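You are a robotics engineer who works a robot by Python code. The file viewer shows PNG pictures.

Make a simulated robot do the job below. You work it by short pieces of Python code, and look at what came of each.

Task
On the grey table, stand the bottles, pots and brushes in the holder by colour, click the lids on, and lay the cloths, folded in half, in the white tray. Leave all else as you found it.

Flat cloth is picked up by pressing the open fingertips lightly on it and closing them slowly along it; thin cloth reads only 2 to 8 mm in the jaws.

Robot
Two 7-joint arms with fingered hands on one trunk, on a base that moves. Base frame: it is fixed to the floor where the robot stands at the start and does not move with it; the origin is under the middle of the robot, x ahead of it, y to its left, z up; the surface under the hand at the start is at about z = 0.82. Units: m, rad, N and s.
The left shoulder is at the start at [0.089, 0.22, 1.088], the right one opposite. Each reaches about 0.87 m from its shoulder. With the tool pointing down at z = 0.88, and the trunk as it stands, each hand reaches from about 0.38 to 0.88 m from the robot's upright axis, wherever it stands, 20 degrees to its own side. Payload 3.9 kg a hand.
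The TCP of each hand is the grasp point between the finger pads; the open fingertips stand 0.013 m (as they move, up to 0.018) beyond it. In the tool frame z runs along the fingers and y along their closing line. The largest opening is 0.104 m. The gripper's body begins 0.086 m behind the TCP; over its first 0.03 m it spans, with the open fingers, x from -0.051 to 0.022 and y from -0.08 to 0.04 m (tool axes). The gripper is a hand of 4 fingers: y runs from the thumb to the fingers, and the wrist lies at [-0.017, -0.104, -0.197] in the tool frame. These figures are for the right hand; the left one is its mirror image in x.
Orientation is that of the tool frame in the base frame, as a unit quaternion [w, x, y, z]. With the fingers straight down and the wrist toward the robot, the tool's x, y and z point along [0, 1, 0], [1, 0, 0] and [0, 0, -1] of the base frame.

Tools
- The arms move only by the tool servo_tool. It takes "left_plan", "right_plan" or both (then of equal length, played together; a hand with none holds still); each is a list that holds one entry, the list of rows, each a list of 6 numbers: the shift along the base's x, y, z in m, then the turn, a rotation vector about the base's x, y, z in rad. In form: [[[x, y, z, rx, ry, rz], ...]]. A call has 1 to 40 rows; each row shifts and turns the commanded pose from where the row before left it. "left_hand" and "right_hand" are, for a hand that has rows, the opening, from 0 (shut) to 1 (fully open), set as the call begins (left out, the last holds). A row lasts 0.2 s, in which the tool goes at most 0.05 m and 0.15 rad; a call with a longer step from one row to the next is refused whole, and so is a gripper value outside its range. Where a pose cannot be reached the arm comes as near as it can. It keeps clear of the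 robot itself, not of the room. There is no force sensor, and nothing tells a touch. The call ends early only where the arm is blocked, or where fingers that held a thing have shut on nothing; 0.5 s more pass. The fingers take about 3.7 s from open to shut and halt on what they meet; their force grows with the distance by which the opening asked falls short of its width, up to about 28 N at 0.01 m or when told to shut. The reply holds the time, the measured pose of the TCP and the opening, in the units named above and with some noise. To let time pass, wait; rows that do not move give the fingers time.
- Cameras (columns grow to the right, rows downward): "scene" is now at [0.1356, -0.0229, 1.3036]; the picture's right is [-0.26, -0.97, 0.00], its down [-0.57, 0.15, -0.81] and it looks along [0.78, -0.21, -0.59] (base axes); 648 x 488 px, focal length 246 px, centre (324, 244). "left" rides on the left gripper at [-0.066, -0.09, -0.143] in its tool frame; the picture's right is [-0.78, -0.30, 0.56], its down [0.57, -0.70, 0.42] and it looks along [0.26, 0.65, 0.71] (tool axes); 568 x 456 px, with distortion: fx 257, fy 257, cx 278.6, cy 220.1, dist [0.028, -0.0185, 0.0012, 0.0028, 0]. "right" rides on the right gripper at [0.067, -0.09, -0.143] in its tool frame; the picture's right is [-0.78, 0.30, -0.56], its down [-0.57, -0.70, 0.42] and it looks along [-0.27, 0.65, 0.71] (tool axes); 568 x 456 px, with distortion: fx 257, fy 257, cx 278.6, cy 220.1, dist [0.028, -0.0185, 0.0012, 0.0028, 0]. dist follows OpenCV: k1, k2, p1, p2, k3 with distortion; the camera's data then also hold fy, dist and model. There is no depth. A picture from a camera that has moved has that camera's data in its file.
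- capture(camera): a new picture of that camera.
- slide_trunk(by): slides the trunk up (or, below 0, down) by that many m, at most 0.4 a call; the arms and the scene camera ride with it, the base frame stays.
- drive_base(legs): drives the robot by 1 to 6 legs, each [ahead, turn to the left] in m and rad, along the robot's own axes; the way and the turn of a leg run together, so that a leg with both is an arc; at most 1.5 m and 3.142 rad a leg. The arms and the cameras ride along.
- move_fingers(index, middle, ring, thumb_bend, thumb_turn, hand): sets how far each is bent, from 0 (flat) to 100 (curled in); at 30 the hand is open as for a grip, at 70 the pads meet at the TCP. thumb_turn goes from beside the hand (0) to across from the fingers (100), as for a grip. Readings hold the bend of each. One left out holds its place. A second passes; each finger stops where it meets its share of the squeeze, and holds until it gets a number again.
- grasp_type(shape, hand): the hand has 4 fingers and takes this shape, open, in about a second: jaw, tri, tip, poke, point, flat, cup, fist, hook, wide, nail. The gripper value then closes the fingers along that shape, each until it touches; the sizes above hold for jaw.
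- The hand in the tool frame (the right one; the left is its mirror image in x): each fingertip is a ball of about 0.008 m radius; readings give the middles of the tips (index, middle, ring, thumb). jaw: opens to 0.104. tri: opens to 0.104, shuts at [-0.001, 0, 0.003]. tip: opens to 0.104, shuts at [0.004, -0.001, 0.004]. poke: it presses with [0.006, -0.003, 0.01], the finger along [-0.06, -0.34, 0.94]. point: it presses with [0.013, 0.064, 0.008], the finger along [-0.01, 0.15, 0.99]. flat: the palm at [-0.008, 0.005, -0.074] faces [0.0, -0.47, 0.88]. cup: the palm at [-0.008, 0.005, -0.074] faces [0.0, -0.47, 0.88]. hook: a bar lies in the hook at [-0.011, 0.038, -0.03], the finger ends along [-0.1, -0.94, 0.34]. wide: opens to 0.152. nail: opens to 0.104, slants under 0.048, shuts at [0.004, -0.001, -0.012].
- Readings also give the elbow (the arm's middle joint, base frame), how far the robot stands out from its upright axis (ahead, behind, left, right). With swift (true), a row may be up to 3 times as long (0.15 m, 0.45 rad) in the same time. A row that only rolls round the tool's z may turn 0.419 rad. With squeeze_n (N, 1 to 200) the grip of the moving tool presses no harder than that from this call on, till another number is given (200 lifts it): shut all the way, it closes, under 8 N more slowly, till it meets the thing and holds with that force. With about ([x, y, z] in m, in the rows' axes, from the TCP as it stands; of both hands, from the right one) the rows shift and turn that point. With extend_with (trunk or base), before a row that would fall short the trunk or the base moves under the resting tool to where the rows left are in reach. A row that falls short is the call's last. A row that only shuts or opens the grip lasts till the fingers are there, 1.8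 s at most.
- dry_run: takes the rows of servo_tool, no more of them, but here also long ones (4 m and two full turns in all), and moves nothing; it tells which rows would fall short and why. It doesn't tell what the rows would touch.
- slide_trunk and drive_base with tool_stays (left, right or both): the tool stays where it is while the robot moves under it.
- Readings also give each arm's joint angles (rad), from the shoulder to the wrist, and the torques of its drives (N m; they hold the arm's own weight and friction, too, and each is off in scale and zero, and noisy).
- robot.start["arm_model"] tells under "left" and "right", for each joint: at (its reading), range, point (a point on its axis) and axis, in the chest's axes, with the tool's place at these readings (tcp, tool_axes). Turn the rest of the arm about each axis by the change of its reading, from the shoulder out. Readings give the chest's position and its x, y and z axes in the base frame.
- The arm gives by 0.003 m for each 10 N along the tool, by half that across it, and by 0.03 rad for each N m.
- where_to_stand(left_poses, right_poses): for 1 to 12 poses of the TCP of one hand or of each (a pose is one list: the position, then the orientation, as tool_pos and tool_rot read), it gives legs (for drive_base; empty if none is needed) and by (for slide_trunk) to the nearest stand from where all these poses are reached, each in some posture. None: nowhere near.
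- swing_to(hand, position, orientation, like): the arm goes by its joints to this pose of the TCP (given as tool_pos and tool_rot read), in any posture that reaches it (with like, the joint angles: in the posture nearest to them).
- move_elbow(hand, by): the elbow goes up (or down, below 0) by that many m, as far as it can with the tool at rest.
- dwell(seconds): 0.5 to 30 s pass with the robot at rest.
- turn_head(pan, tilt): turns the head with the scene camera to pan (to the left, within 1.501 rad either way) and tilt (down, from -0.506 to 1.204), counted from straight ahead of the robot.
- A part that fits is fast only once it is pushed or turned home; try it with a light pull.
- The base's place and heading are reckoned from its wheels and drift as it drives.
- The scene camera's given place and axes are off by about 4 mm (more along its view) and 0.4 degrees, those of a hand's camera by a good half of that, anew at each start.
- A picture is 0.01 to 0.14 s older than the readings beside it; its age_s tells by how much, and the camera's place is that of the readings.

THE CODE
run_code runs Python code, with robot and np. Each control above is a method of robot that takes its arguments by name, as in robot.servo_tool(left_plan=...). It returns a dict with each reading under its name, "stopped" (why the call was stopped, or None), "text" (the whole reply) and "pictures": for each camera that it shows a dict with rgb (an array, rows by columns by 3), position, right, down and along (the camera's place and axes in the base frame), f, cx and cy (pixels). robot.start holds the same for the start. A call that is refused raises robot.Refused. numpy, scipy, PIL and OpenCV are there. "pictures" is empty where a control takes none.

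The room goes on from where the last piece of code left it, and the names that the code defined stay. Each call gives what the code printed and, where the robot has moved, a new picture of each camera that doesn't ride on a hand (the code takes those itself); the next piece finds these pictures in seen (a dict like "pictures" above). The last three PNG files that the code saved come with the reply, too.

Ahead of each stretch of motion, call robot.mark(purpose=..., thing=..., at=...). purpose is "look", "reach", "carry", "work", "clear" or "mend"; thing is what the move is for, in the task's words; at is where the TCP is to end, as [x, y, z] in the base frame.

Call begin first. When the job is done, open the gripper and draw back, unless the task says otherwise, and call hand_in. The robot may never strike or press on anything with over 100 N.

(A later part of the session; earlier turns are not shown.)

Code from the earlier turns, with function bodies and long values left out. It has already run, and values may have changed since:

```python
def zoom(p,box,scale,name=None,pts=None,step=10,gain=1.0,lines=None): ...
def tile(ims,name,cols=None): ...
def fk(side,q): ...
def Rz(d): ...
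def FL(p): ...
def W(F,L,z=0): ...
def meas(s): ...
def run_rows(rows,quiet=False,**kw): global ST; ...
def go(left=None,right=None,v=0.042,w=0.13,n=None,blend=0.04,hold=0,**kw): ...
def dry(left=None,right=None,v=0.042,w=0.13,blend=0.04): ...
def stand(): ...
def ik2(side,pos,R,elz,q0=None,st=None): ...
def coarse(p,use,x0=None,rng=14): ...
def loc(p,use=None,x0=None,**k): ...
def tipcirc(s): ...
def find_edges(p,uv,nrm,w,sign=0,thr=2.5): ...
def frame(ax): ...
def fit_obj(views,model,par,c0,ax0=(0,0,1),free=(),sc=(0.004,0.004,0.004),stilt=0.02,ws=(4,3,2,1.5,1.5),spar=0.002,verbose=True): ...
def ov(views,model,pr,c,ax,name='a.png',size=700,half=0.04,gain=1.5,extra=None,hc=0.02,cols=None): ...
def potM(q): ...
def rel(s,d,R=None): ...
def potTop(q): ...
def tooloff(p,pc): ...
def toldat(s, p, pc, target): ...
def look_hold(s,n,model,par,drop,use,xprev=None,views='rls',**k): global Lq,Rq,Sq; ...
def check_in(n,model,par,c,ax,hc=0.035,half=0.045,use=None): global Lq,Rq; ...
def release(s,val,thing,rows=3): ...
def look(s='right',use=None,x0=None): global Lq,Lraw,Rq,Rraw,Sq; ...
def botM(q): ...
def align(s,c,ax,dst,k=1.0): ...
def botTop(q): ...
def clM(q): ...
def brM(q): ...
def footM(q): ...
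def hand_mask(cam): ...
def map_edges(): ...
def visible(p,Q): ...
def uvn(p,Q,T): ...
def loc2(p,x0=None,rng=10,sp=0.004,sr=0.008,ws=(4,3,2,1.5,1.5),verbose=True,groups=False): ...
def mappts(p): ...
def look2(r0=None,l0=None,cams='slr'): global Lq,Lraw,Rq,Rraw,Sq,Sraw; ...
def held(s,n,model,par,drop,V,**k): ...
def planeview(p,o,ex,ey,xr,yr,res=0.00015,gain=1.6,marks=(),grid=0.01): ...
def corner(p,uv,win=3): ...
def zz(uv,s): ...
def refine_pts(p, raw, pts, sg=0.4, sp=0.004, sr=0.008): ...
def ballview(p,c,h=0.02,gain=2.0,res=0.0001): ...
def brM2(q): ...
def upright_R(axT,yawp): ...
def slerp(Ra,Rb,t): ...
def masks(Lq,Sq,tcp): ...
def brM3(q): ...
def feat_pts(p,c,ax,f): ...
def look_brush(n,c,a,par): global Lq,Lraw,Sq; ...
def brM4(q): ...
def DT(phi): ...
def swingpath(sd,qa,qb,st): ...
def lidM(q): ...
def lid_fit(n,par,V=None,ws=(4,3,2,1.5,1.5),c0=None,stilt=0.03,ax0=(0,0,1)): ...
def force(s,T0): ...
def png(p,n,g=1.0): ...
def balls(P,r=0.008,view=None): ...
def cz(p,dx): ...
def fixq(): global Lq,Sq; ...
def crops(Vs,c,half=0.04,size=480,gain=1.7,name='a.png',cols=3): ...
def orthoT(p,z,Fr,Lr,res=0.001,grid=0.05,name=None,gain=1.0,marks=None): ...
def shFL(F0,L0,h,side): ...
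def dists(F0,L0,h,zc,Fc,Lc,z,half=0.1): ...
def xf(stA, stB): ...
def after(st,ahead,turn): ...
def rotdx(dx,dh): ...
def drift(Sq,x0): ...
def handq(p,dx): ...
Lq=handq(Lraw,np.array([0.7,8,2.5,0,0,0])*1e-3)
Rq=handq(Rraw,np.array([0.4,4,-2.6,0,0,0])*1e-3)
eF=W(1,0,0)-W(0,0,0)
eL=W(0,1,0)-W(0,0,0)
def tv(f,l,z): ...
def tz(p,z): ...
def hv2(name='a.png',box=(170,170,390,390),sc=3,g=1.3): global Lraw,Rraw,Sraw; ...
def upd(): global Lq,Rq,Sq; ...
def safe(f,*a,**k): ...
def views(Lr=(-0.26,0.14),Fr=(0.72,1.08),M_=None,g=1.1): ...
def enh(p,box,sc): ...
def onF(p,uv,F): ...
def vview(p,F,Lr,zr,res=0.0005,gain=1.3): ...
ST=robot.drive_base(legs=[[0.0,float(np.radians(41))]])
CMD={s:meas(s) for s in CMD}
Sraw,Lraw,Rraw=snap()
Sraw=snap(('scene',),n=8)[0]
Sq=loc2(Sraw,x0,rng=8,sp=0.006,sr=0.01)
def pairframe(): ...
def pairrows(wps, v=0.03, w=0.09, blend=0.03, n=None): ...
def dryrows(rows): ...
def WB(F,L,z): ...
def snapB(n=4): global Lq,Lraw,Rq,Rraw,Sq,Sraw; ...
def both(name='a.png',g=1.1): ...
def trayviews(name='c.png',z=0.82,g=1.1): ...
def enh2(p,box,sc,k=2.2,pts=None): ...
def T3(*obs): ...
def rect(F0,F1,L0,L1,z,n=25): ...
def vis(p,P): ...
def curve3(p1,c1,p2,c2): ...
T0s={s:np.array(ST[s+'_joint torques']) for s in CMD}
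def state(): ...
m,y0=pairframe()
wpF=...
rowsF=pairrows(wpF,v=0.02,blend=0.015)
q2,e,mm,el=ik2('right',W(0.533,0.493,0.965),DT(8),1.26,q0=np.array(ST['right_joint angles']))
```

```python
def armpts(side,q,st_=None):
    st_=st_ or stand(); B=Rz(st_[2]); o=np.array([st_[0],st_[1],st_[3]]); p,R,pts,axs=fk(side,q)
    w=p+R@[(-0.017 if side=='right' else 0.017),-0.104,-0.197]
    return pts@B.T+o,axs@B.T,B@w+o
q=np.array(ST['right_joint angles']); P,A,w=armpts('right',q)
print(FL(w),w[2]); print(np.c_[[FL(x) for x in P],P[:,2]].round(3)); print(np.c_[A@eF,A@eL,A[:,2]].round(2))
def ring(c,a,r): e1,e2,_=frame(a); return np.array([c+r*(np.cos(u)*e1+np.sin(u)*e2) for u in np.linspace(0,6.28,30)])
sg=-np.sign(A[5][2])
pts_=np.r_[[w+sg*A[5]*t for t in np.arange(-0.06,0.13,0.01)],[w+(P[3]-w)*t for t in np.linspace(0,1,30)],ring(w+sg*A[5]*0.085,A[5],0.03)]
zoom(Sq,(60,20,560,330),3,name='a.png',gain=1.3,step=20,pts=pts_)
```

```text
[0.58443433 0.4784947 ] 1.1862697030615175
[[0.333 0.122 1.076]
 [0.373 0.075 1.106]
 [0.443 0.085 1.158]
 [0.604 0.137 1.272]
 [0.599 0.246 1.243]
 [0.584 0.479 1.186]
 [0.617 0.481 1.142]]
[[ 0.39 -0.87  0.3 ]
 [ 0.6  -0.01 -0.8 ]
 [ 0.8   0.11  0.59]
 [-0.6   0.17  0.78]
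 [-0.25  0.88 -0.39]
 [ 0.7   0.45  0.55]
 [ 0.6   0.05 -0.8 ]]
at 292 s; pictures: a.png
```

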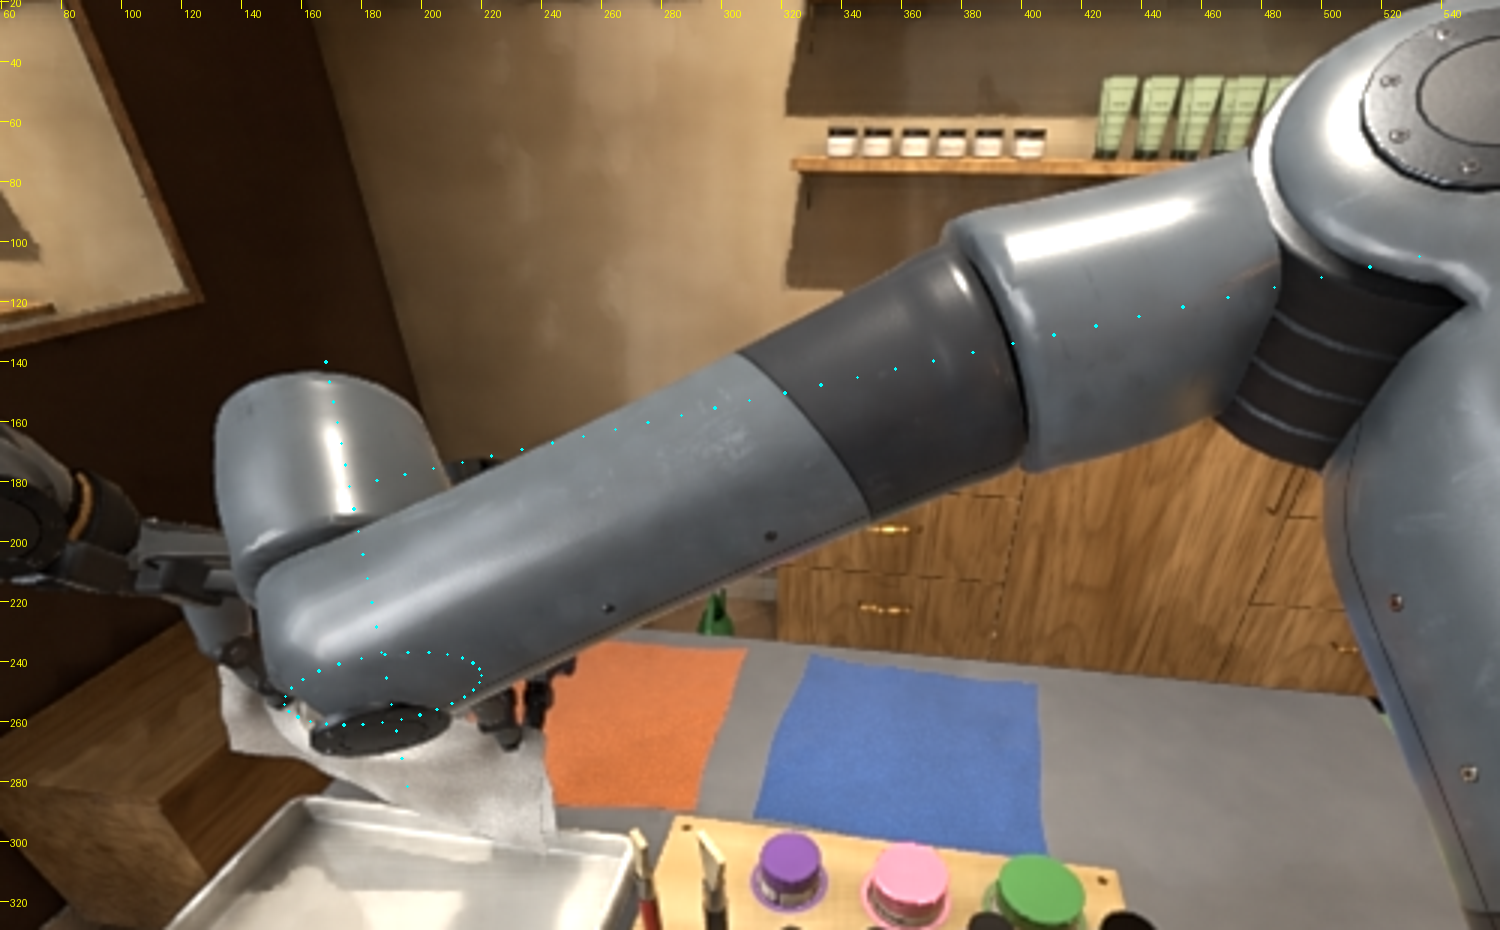

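```python
TOPS=[W(0.6115,0.398,0.977),W(0.6115,0.358,0.977),W(0.6115,0.123,0.943),W(0.6115,0.194,0.932)]
def segd(p,a,b): t=np.clip((p-a)@(b-a)/((b-a)@(b-a)),0,1); return np.linalg.norm(p-a-t*(b-a))
def clear(side,q,st_=None):
    P,A,w=armpts(side,q,st_); 
    # which way the forearm is offset: fixed in the joint frame
    sg=SG[side]; e=w+sg*A[5]*0.07
    caps=[(P[3],P[4],0.05),(P[4],e,0.038),(w-sg*A[5]*0.02,w+sg*A[5]*0.08,0.042),(P[3]-0.03*A[3],P[3]+0.03*A[3],0.06),(P[2],P[3],0.055),(w,P[6]+A[6]*0.04,0.04)]
    return min(segd(t,a,b)-r-0.01 for t in TOPS for a,b,r in caps)
SG={'right':sg}
P,A,w=armpts('left',np.array(ST['left_joint angles'])); print(A[5]@eF,A[5]@eL,A[5][2]); SG['left']=-np.sign(A[5][2])
for ez in (1.26,1.22,1.18):
    qq=np.array(ST['right_joint angles']); o=[]
    for F,z in ((0.533,0.967),(0.59,0.907),(0.65,0.862),(0.672,0.847),(0.672,0.838)):
        qq,e,mm,el=ik2('right',W(F,0.4925,z),DT(8),ez,q0=qq); o.append(round(clear('right',qq),3))
    print(ez,o)
print('before',clear('right',np.array([2.09,0.51,-1.82,2.04,1.43,-1.39,2.41])),clear('right',np.array([2.06,0.38,-1.84,2.1,1.3,-1.35,2.5])))
```

```text
-0.3623583757917336 -0.921562954157053 -0.13934894696014608
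1.26 [np.float64(0.13), np.float64(0.06), np.float64(0.022), np.float64(0.02), np.float64(0.019)]
1.22 [np.float64(0.13), np.float64(0.06), np.float64(0.022), np.float64(0.02), np.float64(0.019)]
1.18 [np.float64(0.13), np.float64(0.06), np.float64(0.022), np.float64(0.02), np.float64(0.019)]
before 0.04737064152832239 0.08518805609061954
at 292 s; pictures: none, as the robot has not moved
```

```python
def clear2(side,q,st_=None):
    P,A,w=armpts(side,q,st_); sg=SG[side]; e=w+sg*A[5]*0.07
    caps=[(P[3],P[4],0.05),(P[4],e,0.038),(w-sg*A[5]*0.02,w+sg*A[5]*0.08,0.042),(P[3]-0.03*A[3],P[3]+0.03*A[3],0.06),(P[2],P[3],0.055),(w,P[6]+A[6]*0.04,0.04)]
    return np.round([min(segd(t,a,b)-r-0.01 for t in TOPS) for a,b,r in caps],3)
for ph,L in ((8,0.4925),(0,0.4925),(3,0.497)):
    qq,e,mm,el=ik2('right',W(0.672,L,0.845),DT(ph),1.23,q0=np.array(ST['right_joint angles'])); print(ph,L,clear2('right',qq))
print(clear2('right',np.array([2.09,0.51,-1.82,2.04,1.43,-1.39,2.41])))
```

```text
8 0.4925 [0.152 0.036 0.032 0.198 0.19  0.02 ]
0 0.4925 [0.147 0.045 0.043 0.2   0.191 0.028]
3 0.497 [0.147 0.042 0.04  0.2   0.191 0.029]
[0.17  0.111 0.11  0.216 0.2   0.047]
at 292 s; pictures: none, as the robot has not moved
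```

```python
wpF=[(W(0.575,0.579,0.985),y0),(W(0.533,0.579,0.965),y0),(W(0.59,0.579,0.905),y0),(W(0.65,0.579,0.86),y0),(W(0.668,0.579,0.847),y0)]
robot.mark(purpose='carry',thing='white cloth',at=W(0.664,0.4965,0.849).tolist())
safe(run_rows,pairrows(wpF,v=0.02,blend=0.015))
print(clear2('right',np.array(ST['right_joint angles'])))
snapB(n=6); both(); trayviews()
```

```text
left [0.8536 0.4017 0.8444] err mm [ 0.1  0.5 -0.3] rot [0.002 0.001 0.002] gap 0.0 q [ 1.4   1.42 -1.58  2.01  1.38 -0.61  0.4 ] elbow [0.48 0.63 1.14]
right [0.7915 0.2496 0.8494] err mm [0.7 1.2 0.2] rot [-0.003  0.    -0.   ] gap 0.0 q [ 2.03  0.54 -1.95  1.99  1.25 -1.21  2.26] elbow [ 0.64 -0.04  1.23]
t 296.1 stopped None chest z 1.0755
[0.149 0.049 0.047 0.198 0.19  0.029]
at 296 s; pictures: scene, a.png, c.png
```

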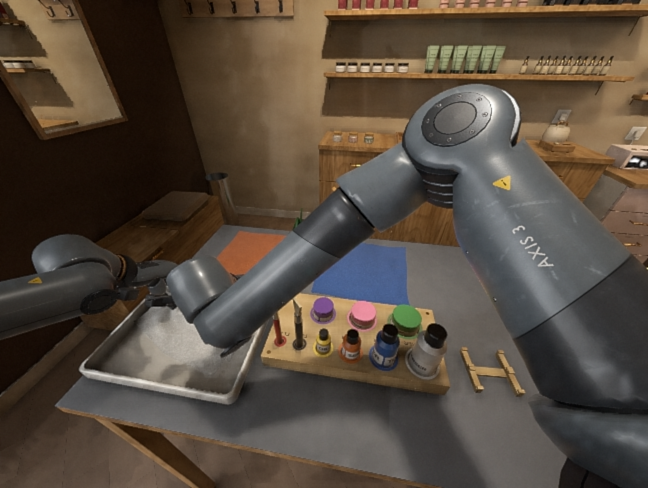

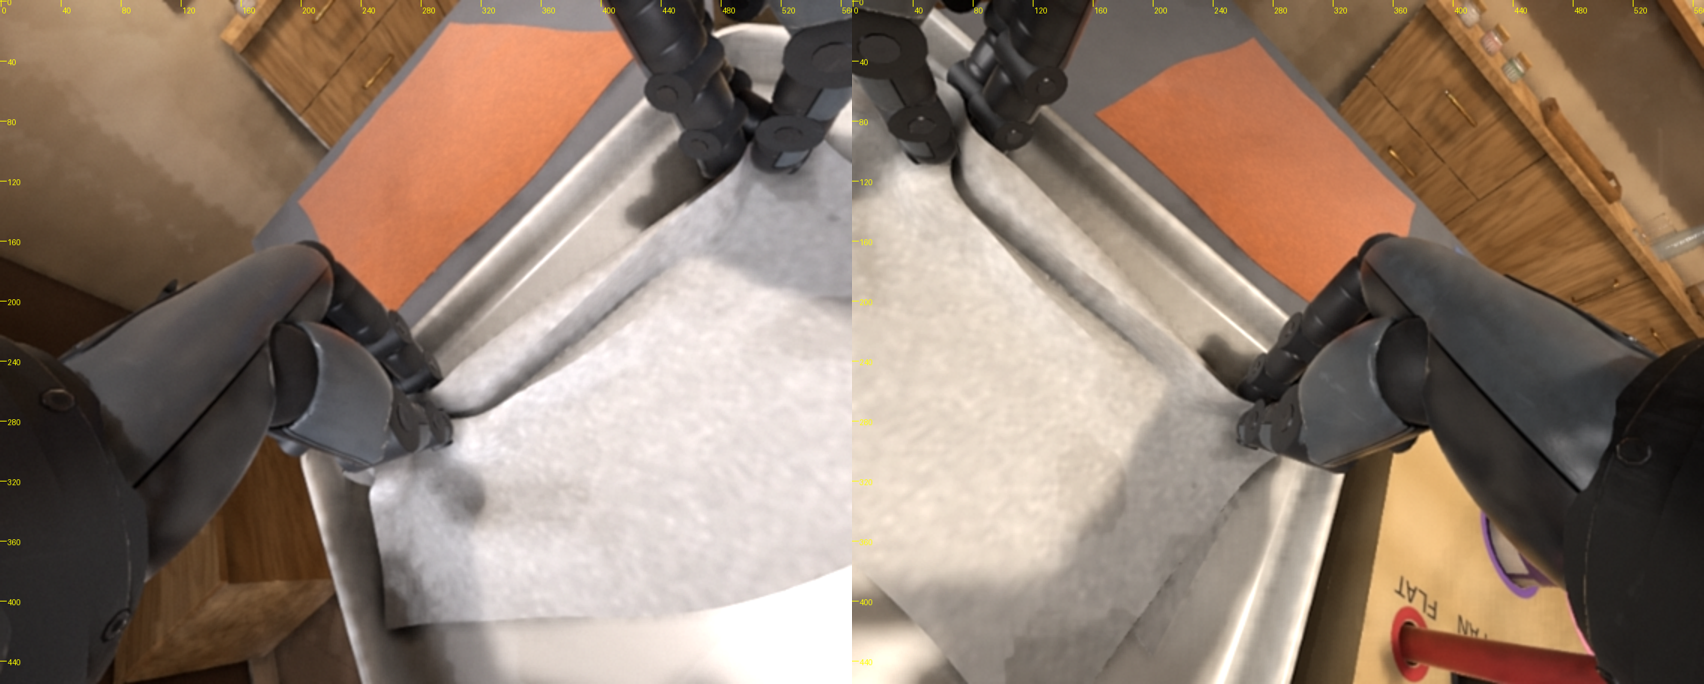

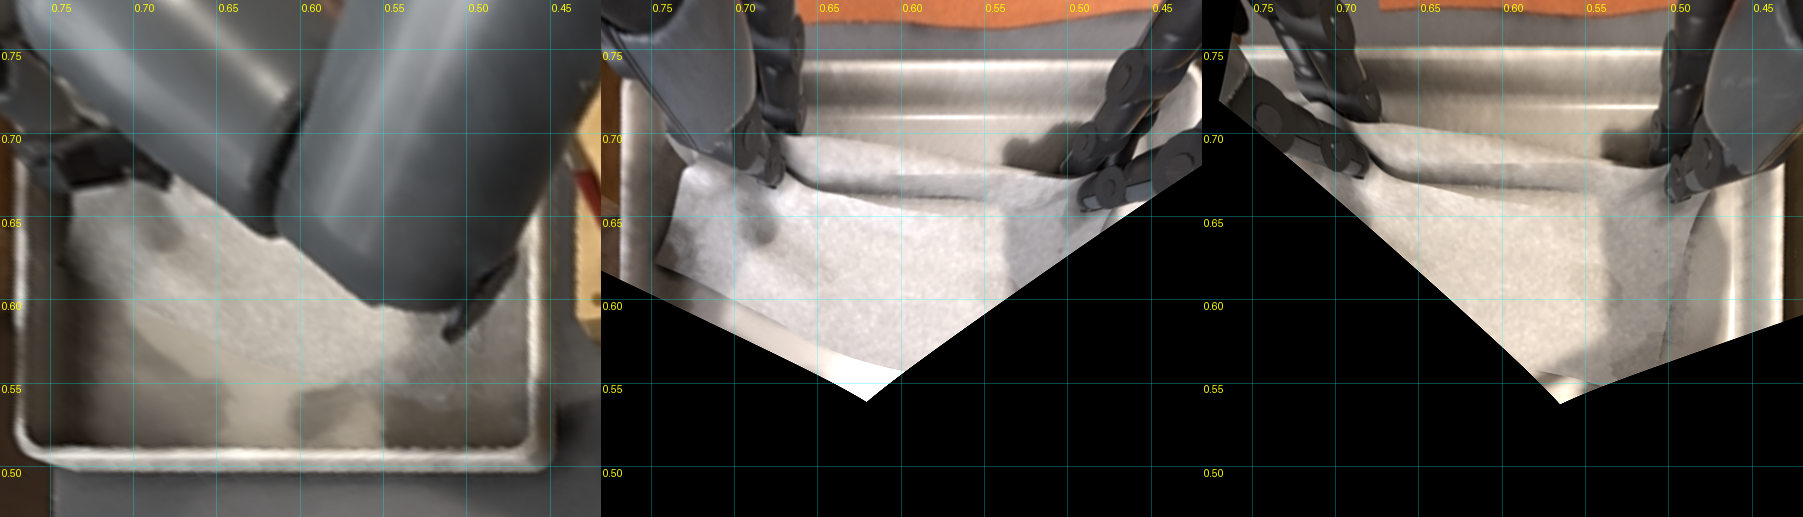

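```python
robot.mark(purpose='mend',thing='white cloth',at=(CMD['left'][0]+tv(-0.02,0,0.03)).tolist())
safe(run_rows,{s:np.array([[0,0,-0.003,0,0,0],[0,0,-0.002,0,0,0],[0,0,0,0,0,0]]) for s in CMD},left_hand=0.25,quiet=True)
safe(go,left=[rel('left',[0,0,0.035]),(CMD['left'][0]+tv(-0.012,0.03,0.045),DT(-5))],v=0.02,blend=0.015,left_hand=0.4)
snapB(n=8); both(); trayviews()
tile([enh2(Lraw,(230,200,470,440),4,k=1.5),enh2(Rraw,(0,40,200,280),4,k=1.5)],'b.png')
```

```text
left [0.8526 0.4338 0.8848] err mm [0.5 0.3 0. ] rot [ 0.001 -0.002  0.   ] gap 0.0419 q [ 1.46  1.52 -1.56  2.03  1.44 -0.68  0.44] elbow [0.45 0.64 1.16]
t 298.9 stopped None chest z 1.0768
at 299 s; pictures: scene, a.png, c.png, b.png
```

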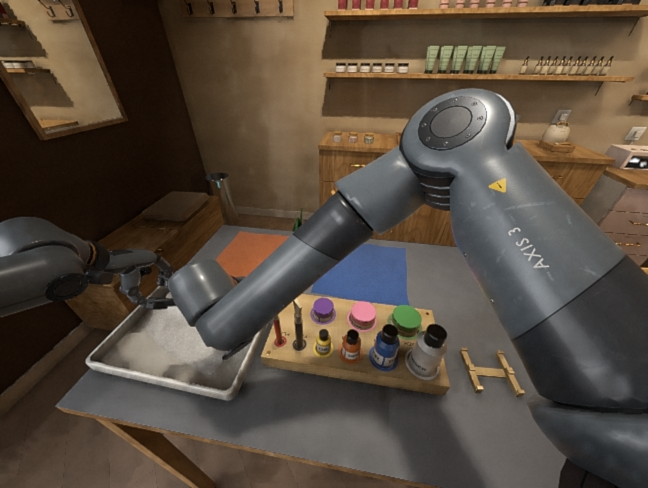

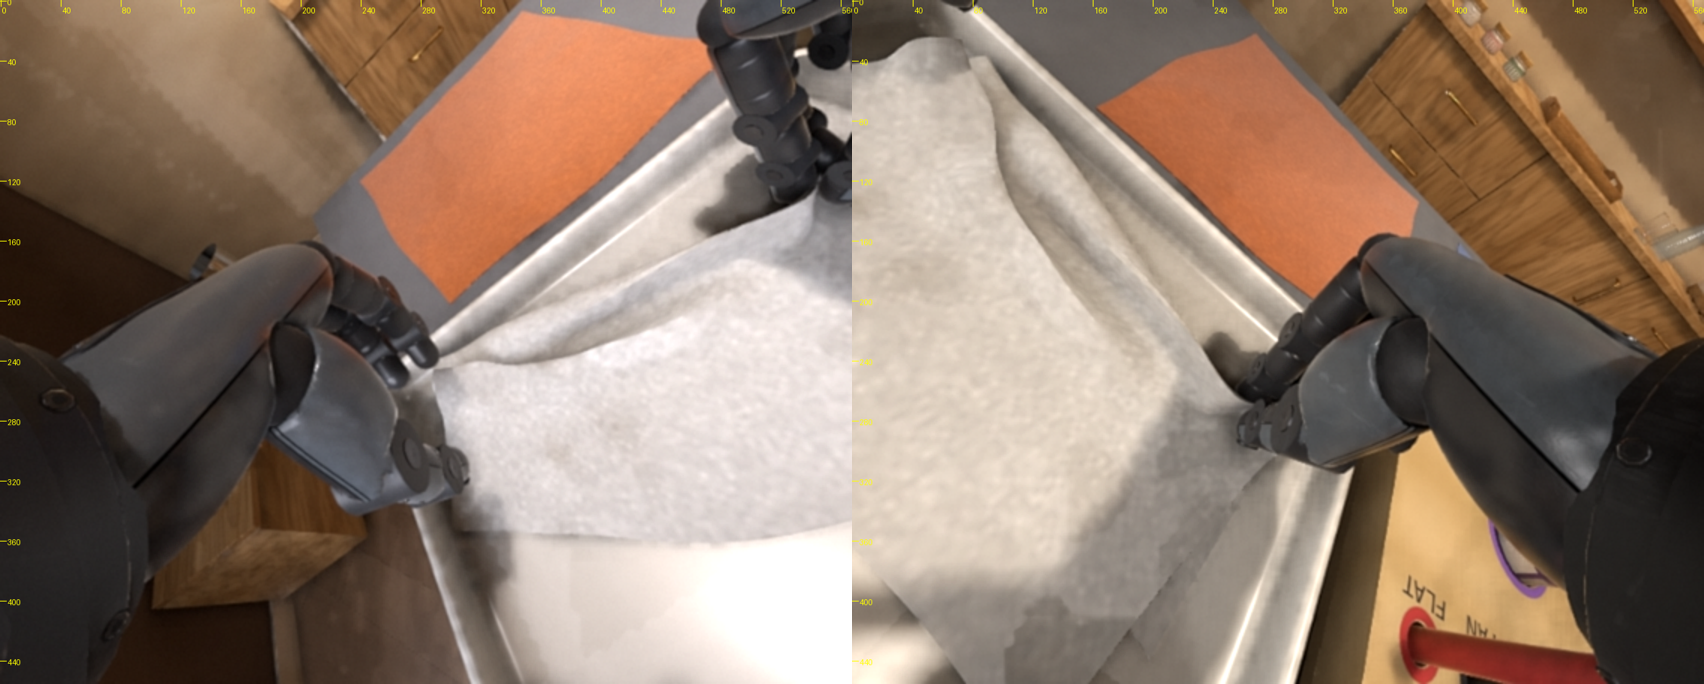

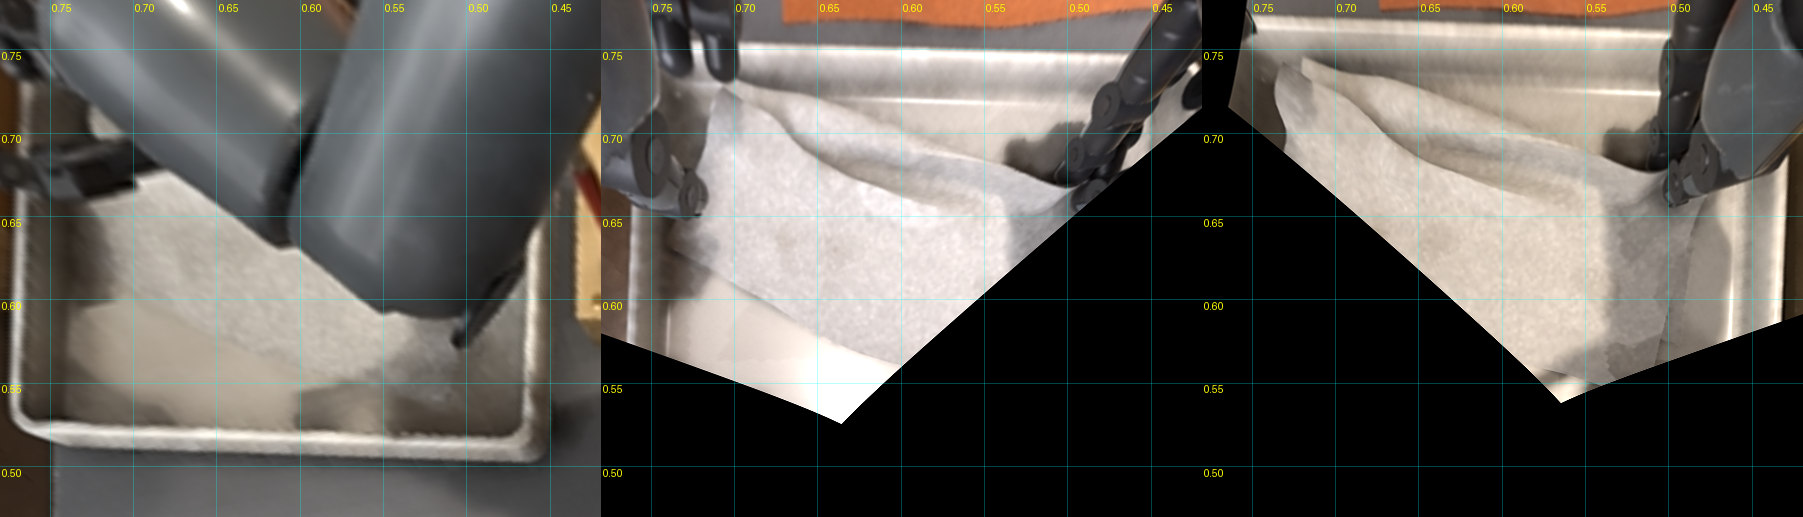

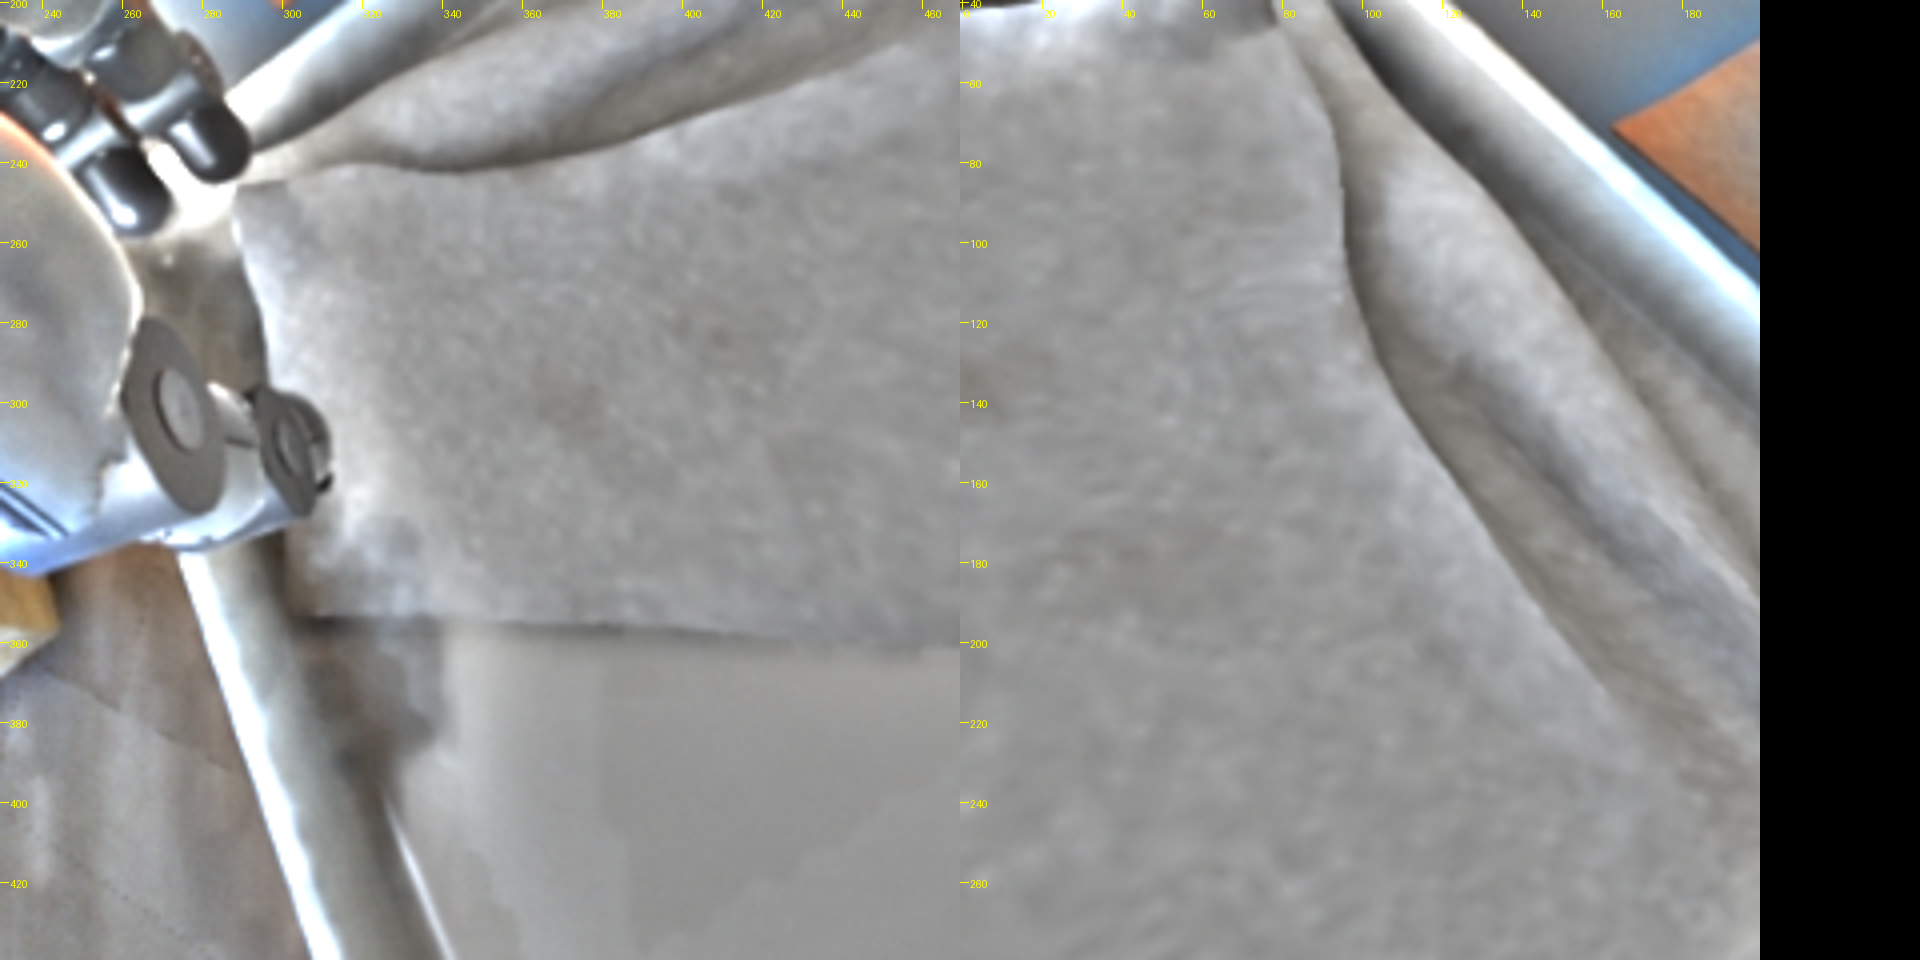

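```python
tl=W(0.671,0.655,0.85)
robot.mark(purpose='mend',thing='white cloth',at=tz(tl,0.833).tolist())
pl=[(tl+[0,0,0.025],DT(-17)),(tl,DT(-17))]; dry(left=pl,v=0.015,w=0.08)
T0s['left']=np.array(ST['left_joint torques'])
safe(go,left=pl,v=0.015,w=0.08,blend=0.01,left_hand=0.29)
snapB(n=8); both()
tile([enh2(Lraw,(200,160,440,400),4,k=1.5),enh2(Rraw,(0,20,200,260),4,k=1.5)],'b.png')
```

```text
6 rows: every row is in reach
left fingertips at the last pose, as now bent (base frame): [[0.867, 0.372, 0.846], [0.88, 0.388, 0.846], [0.862, 0.424, 0.904], [0.827, 0.413, 0.847]]
left [0.8503 0.3961 0.8502] err mm [0.1 0.6 0.2] rot [ 0.002 -0.004 -0.001] gap 0.0301 q [ 1.44  1.42 -1.59  2.    1.52 -0.6   0.21] elbow [0.48 0.63 1.15]
t 300.6 stopped None chest z 1.0756
at 301 s; pictures: scene, a.png, b.png
```

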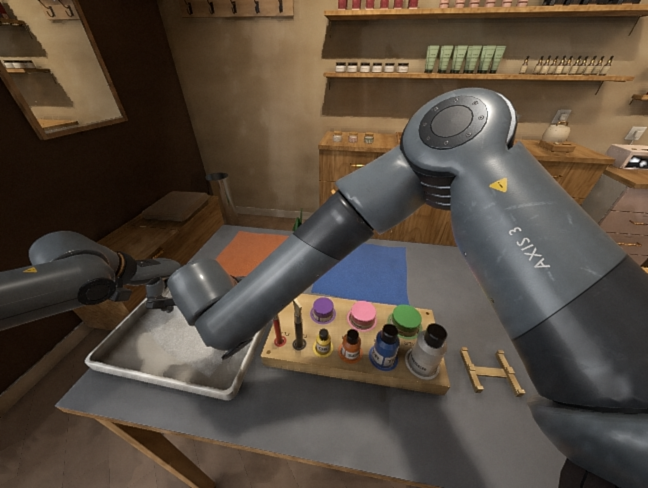

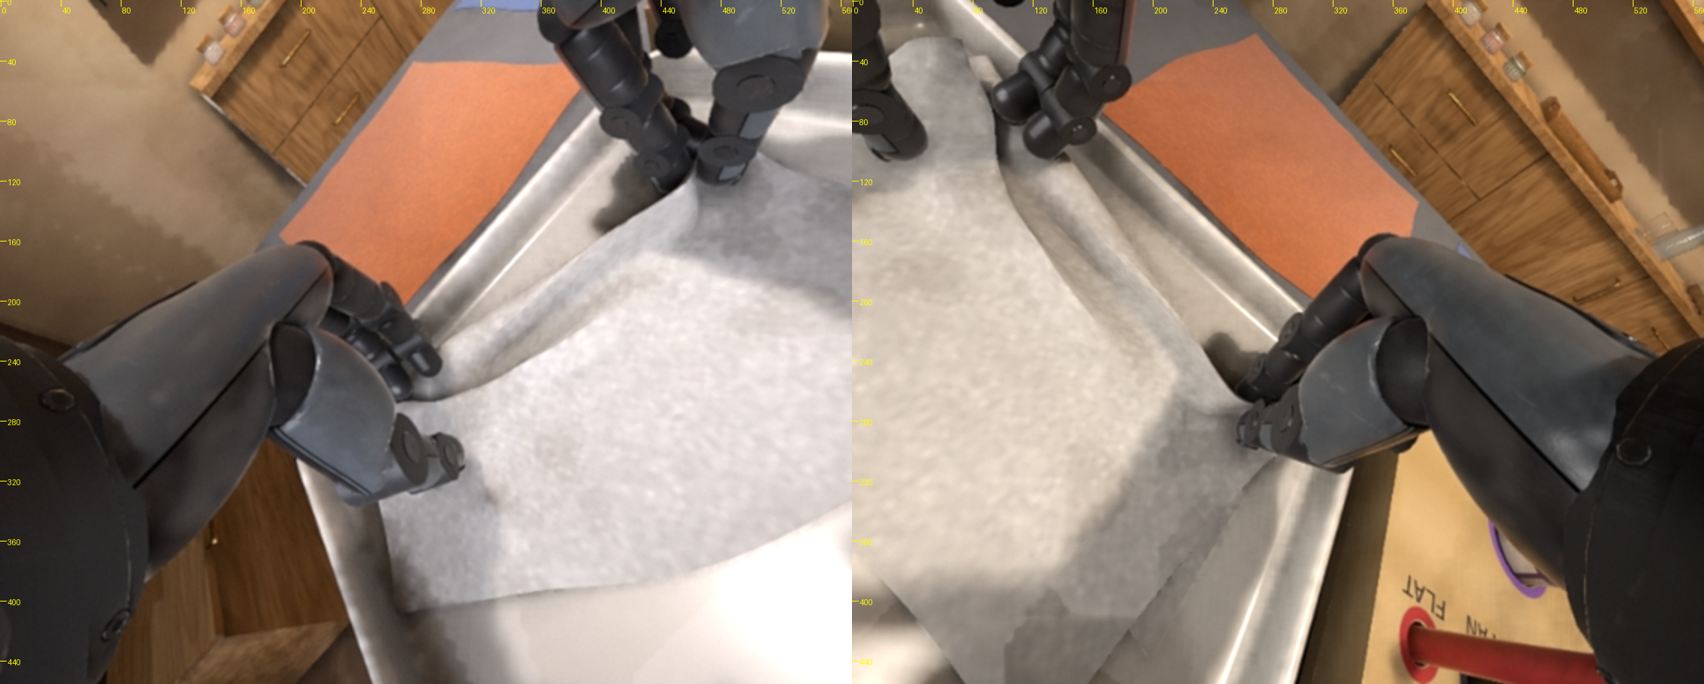

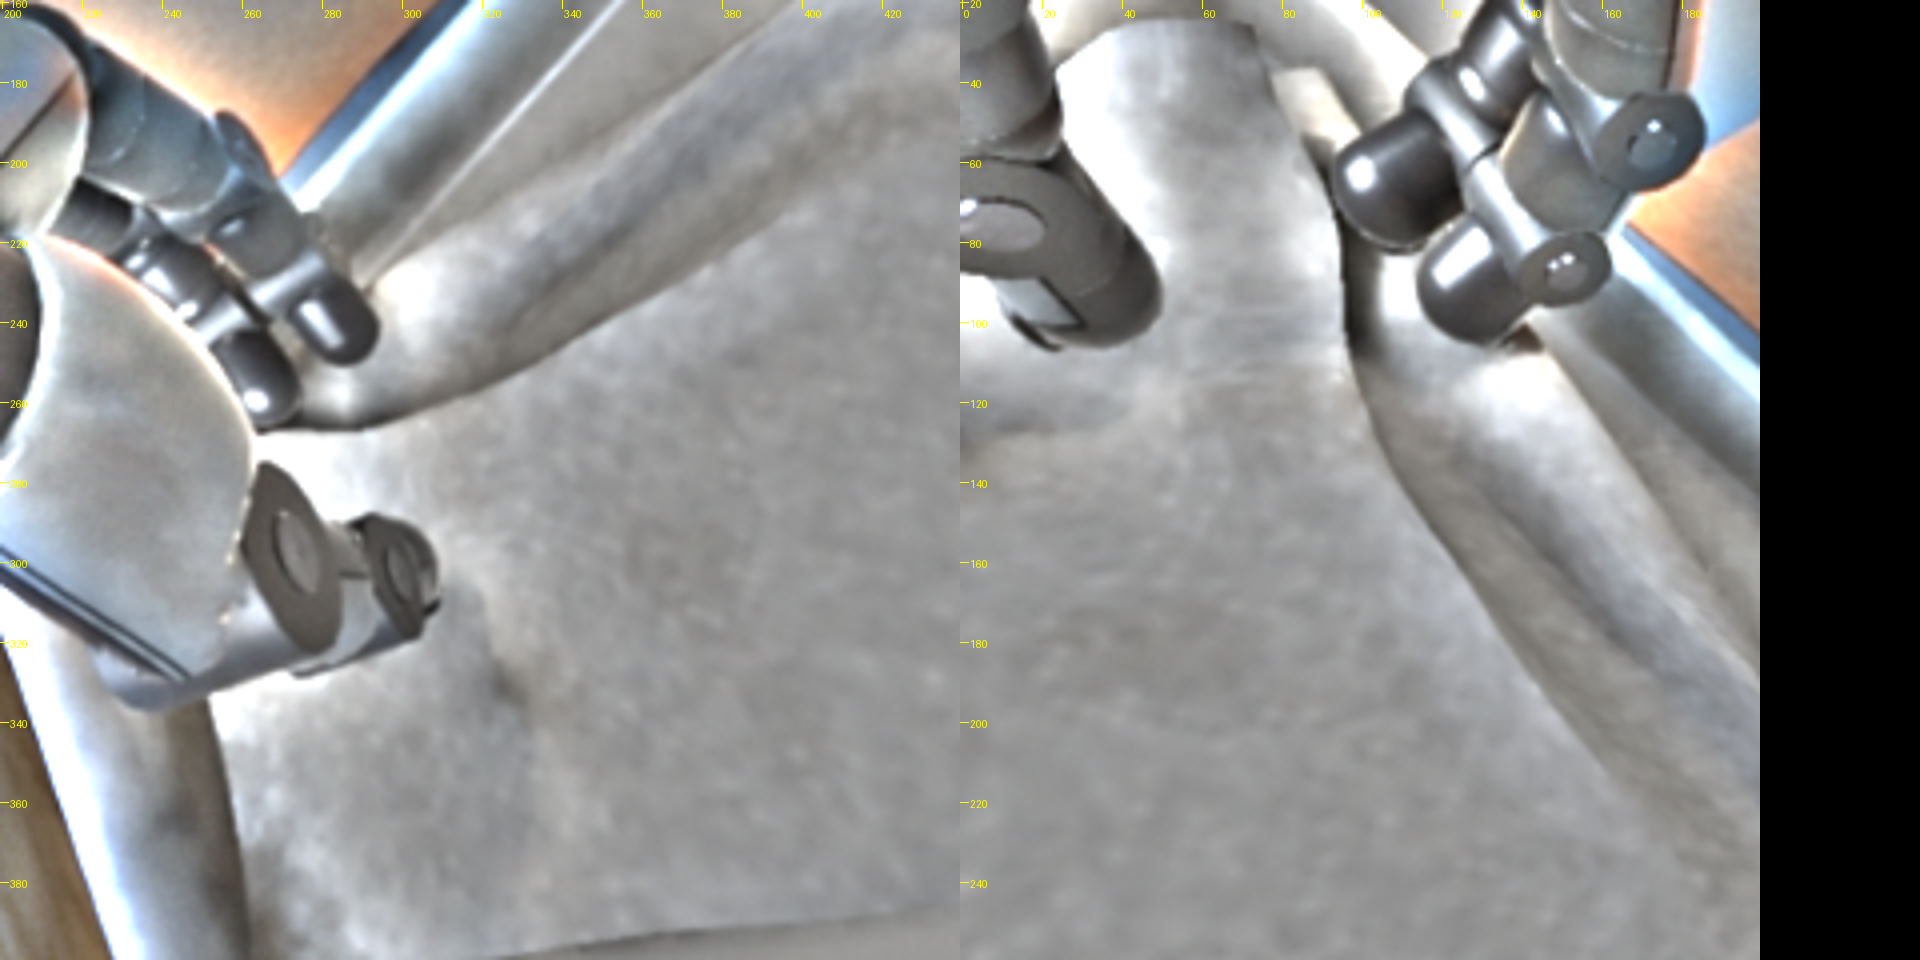

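```python
safe(go,left=[(tz(CMD['left'][0]+tv(0.003,0,0),0.832),None)],v=0.006)
print(force('left',T0s['left']),np.array(ST['left_fingertips'])[[0,1,3]].round(4).tolist())
snapB(n=4); A0=[enh2(Lraw,(200,160,440,400),3,k=1.3),enh2(Rraw,(0,20,200,260),3,k=1.3)]
ydir=CMD['left'][1][:,1]
robot.mark(purpose='mend',thing='white cloth',at=(CMD['left'][0]-0.016*ydir).tolist())
r=np.zeros((6,6)); r[:,:3]=-ydir*0.016/6+[0,0,-0.0001]
safe(run_rows,{'left':r},left_hand=0.58)
print(force('left',T0s['left']),np.array(ST['left_fingertips'])[[0,1,3]].round(4).tolist())
snapB(n=4); tile(A0+[enh2(Lraw,(200,160,440,400),3,k=1.3),enh2(Rraw,(0,20,200,260),3,k=1.3)],'b.png',2); trayviews()
```

```text
left [0.8522 0.3951 0.8355] err mm [-0.8  0.6  3.5] rot [-0.002 -0.01  -0.003] gap 0.0294 q [ 1.41  1.4  -1.6   1.98  1.48 -0.57  0.23] elbow [0.48 0.63 1.14]
t 302.1 stopped None chest z 1.0756
[ 1.  -0.6 -3.3] [[-0.009, 0.0232, 0.0033], [0.0111, 0.0217, 0.004], [-0.0004, -0.0244, 0.0032]]
left [0.8409 0.4037 0.8349] err mm [ 0.8 -0.3  3.5] rot [ 0.    -0.004 -0.003] gap 0.064 q [ 1.4   1.44 -1.6   2.02  1.49 -0.57  0.21] elbow [0.47 0.63 1.14]
t 303.8 stopped None chest z 1.0757
[ 0.8  0.5 -6.4] [[-0.0098, 0.0371, 0.0044], [0.0111, 0.0468, 0.0032], [-0.0003, -0.0402, 0.0018]]
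at 304 s; pictures: scene, b.png, c.png
```

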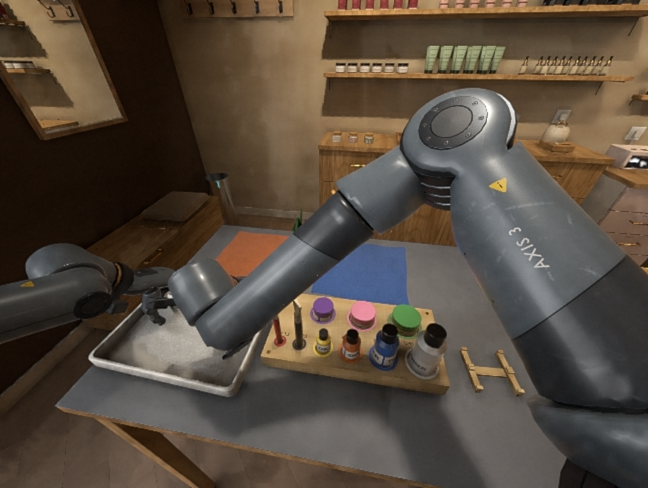

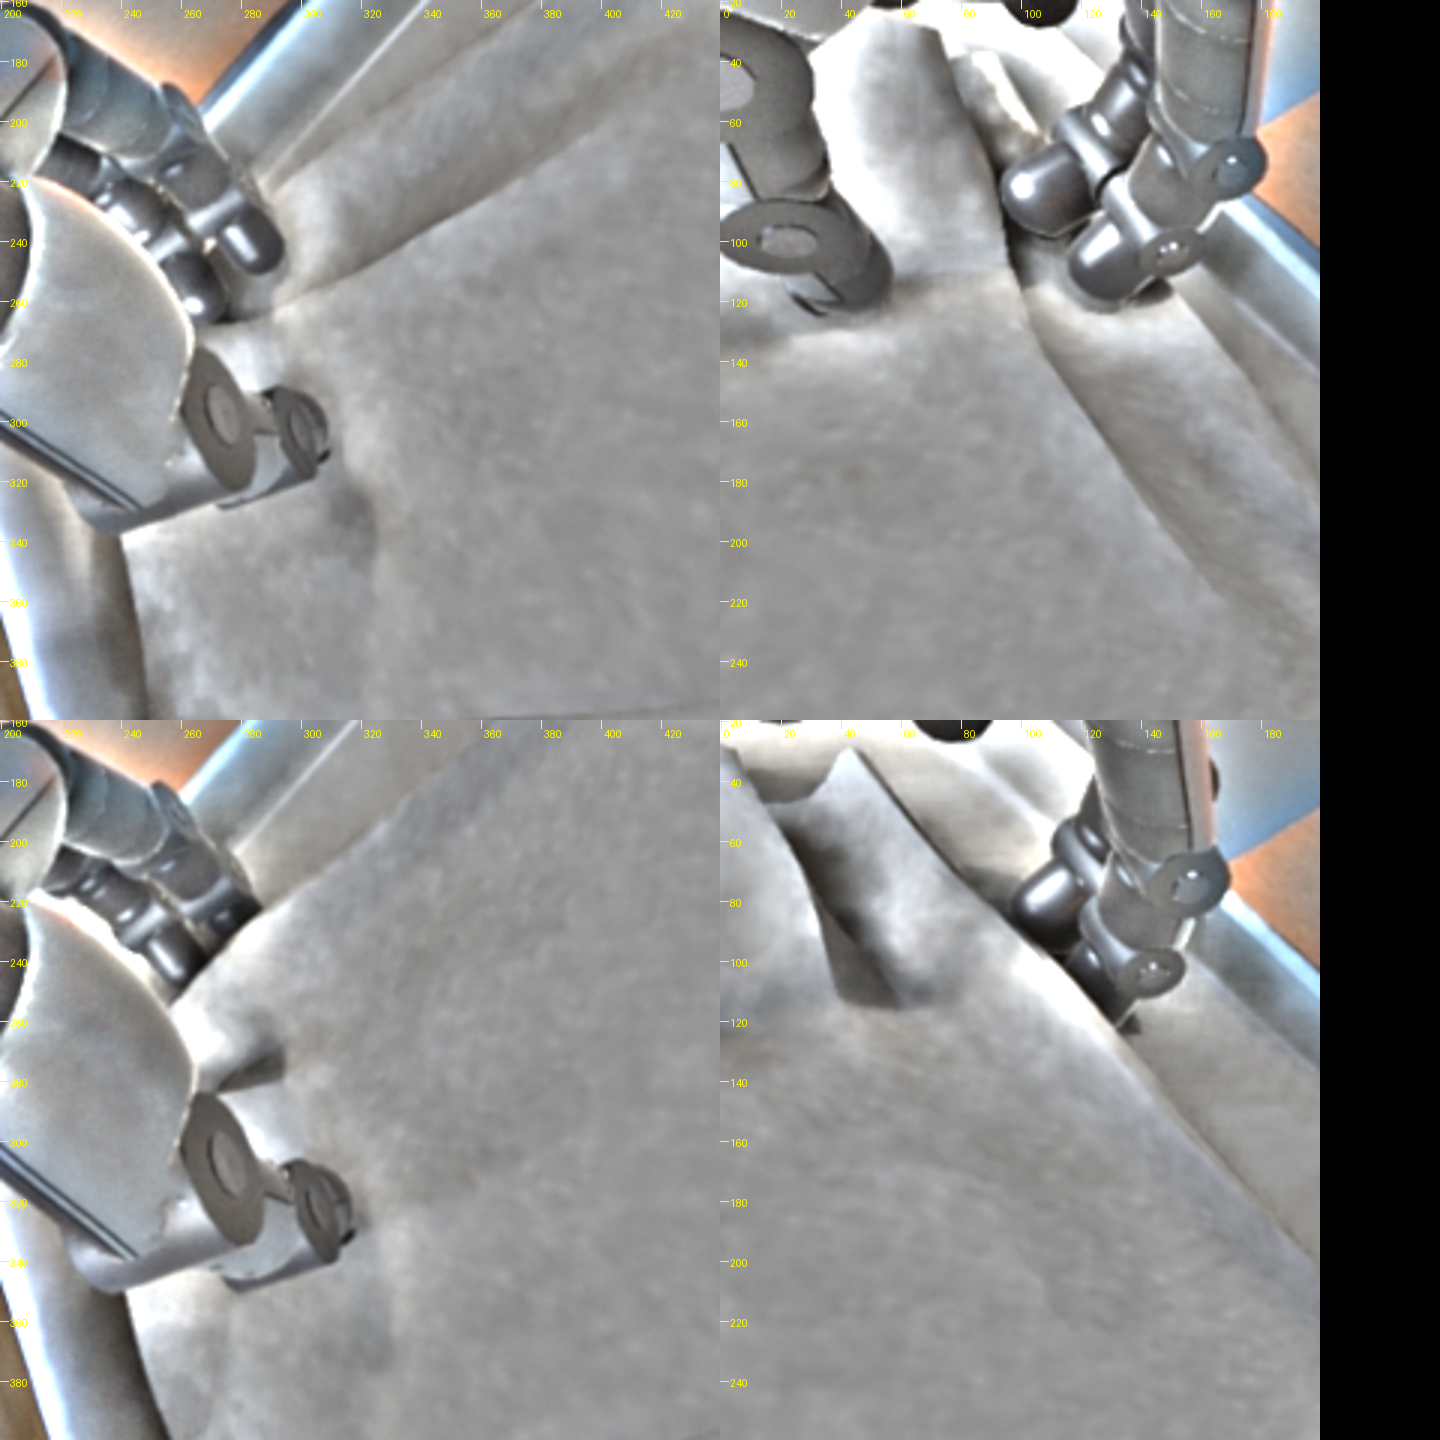

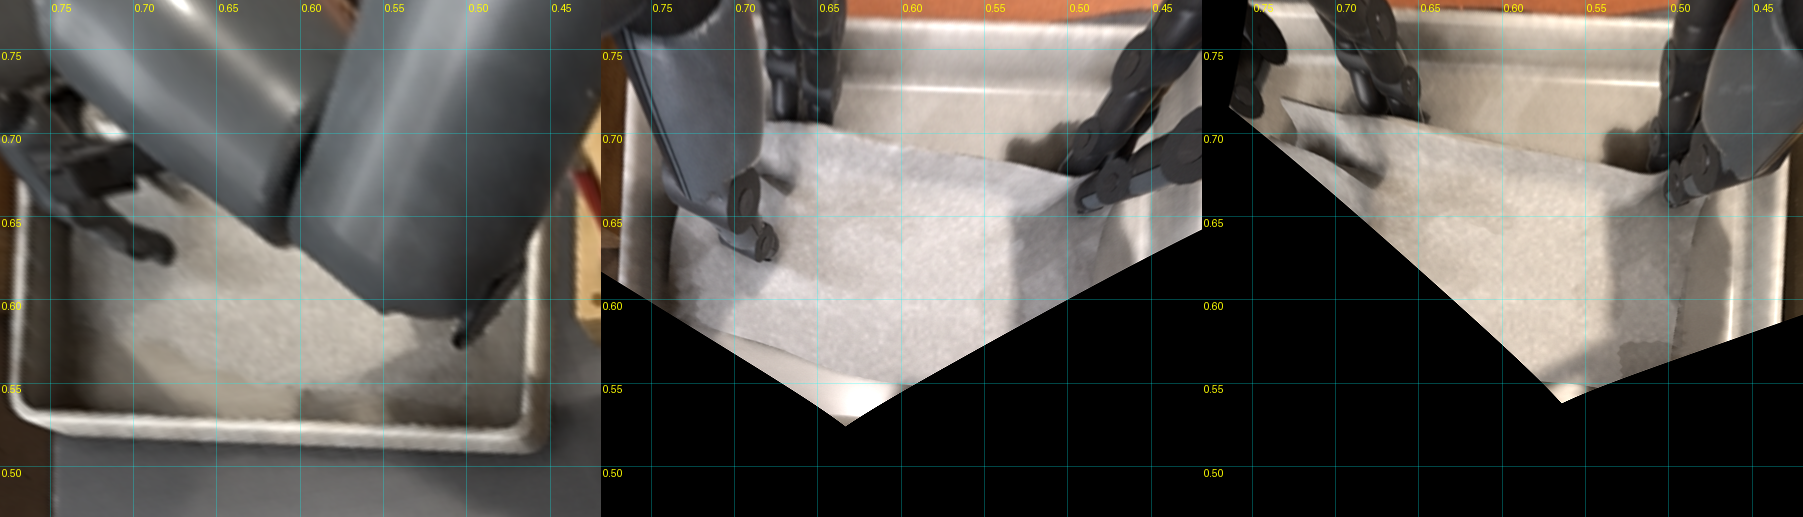

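```python
robot.mark(purpose='mend',thing='white cloth',at=(CMD['left'][0]-0.015*ydir).tolist())
r=np.zeros((5,6)); r[:,:3]=np.outer([0.004,0.004,0.003,0.002,0.002],-ydir)
safe(run_rows,{'left':r},left_hand=0.74)
print(force('left',T0s['left']),np.array(ST['left_fingertips'])[[0,1,3]].round(4).tolist())
snapB(n=4); both(); trayviews()
```

```text
left [0.8294 0.4124 0.8343] err mm [ 1.3 -0.5  2.9] rot [-0.001 -0.007  0.002] gap 0.0774 q [ 1.39  1.49 -1.6   2.06  1.49 -0.56  0.2 ] elbow [0.46 0.64 1.14]
t 305.9 stopped None chest z 1.0757
[-0.7  0.8 -5.6] [[-0.0111, 0.0463, 0.0036], [0.0113, 0.0478, 0.0036], [-0.0008, -0.0499, 0.0033]]
at 306 s; pictures: scene, a.png, c.png
```

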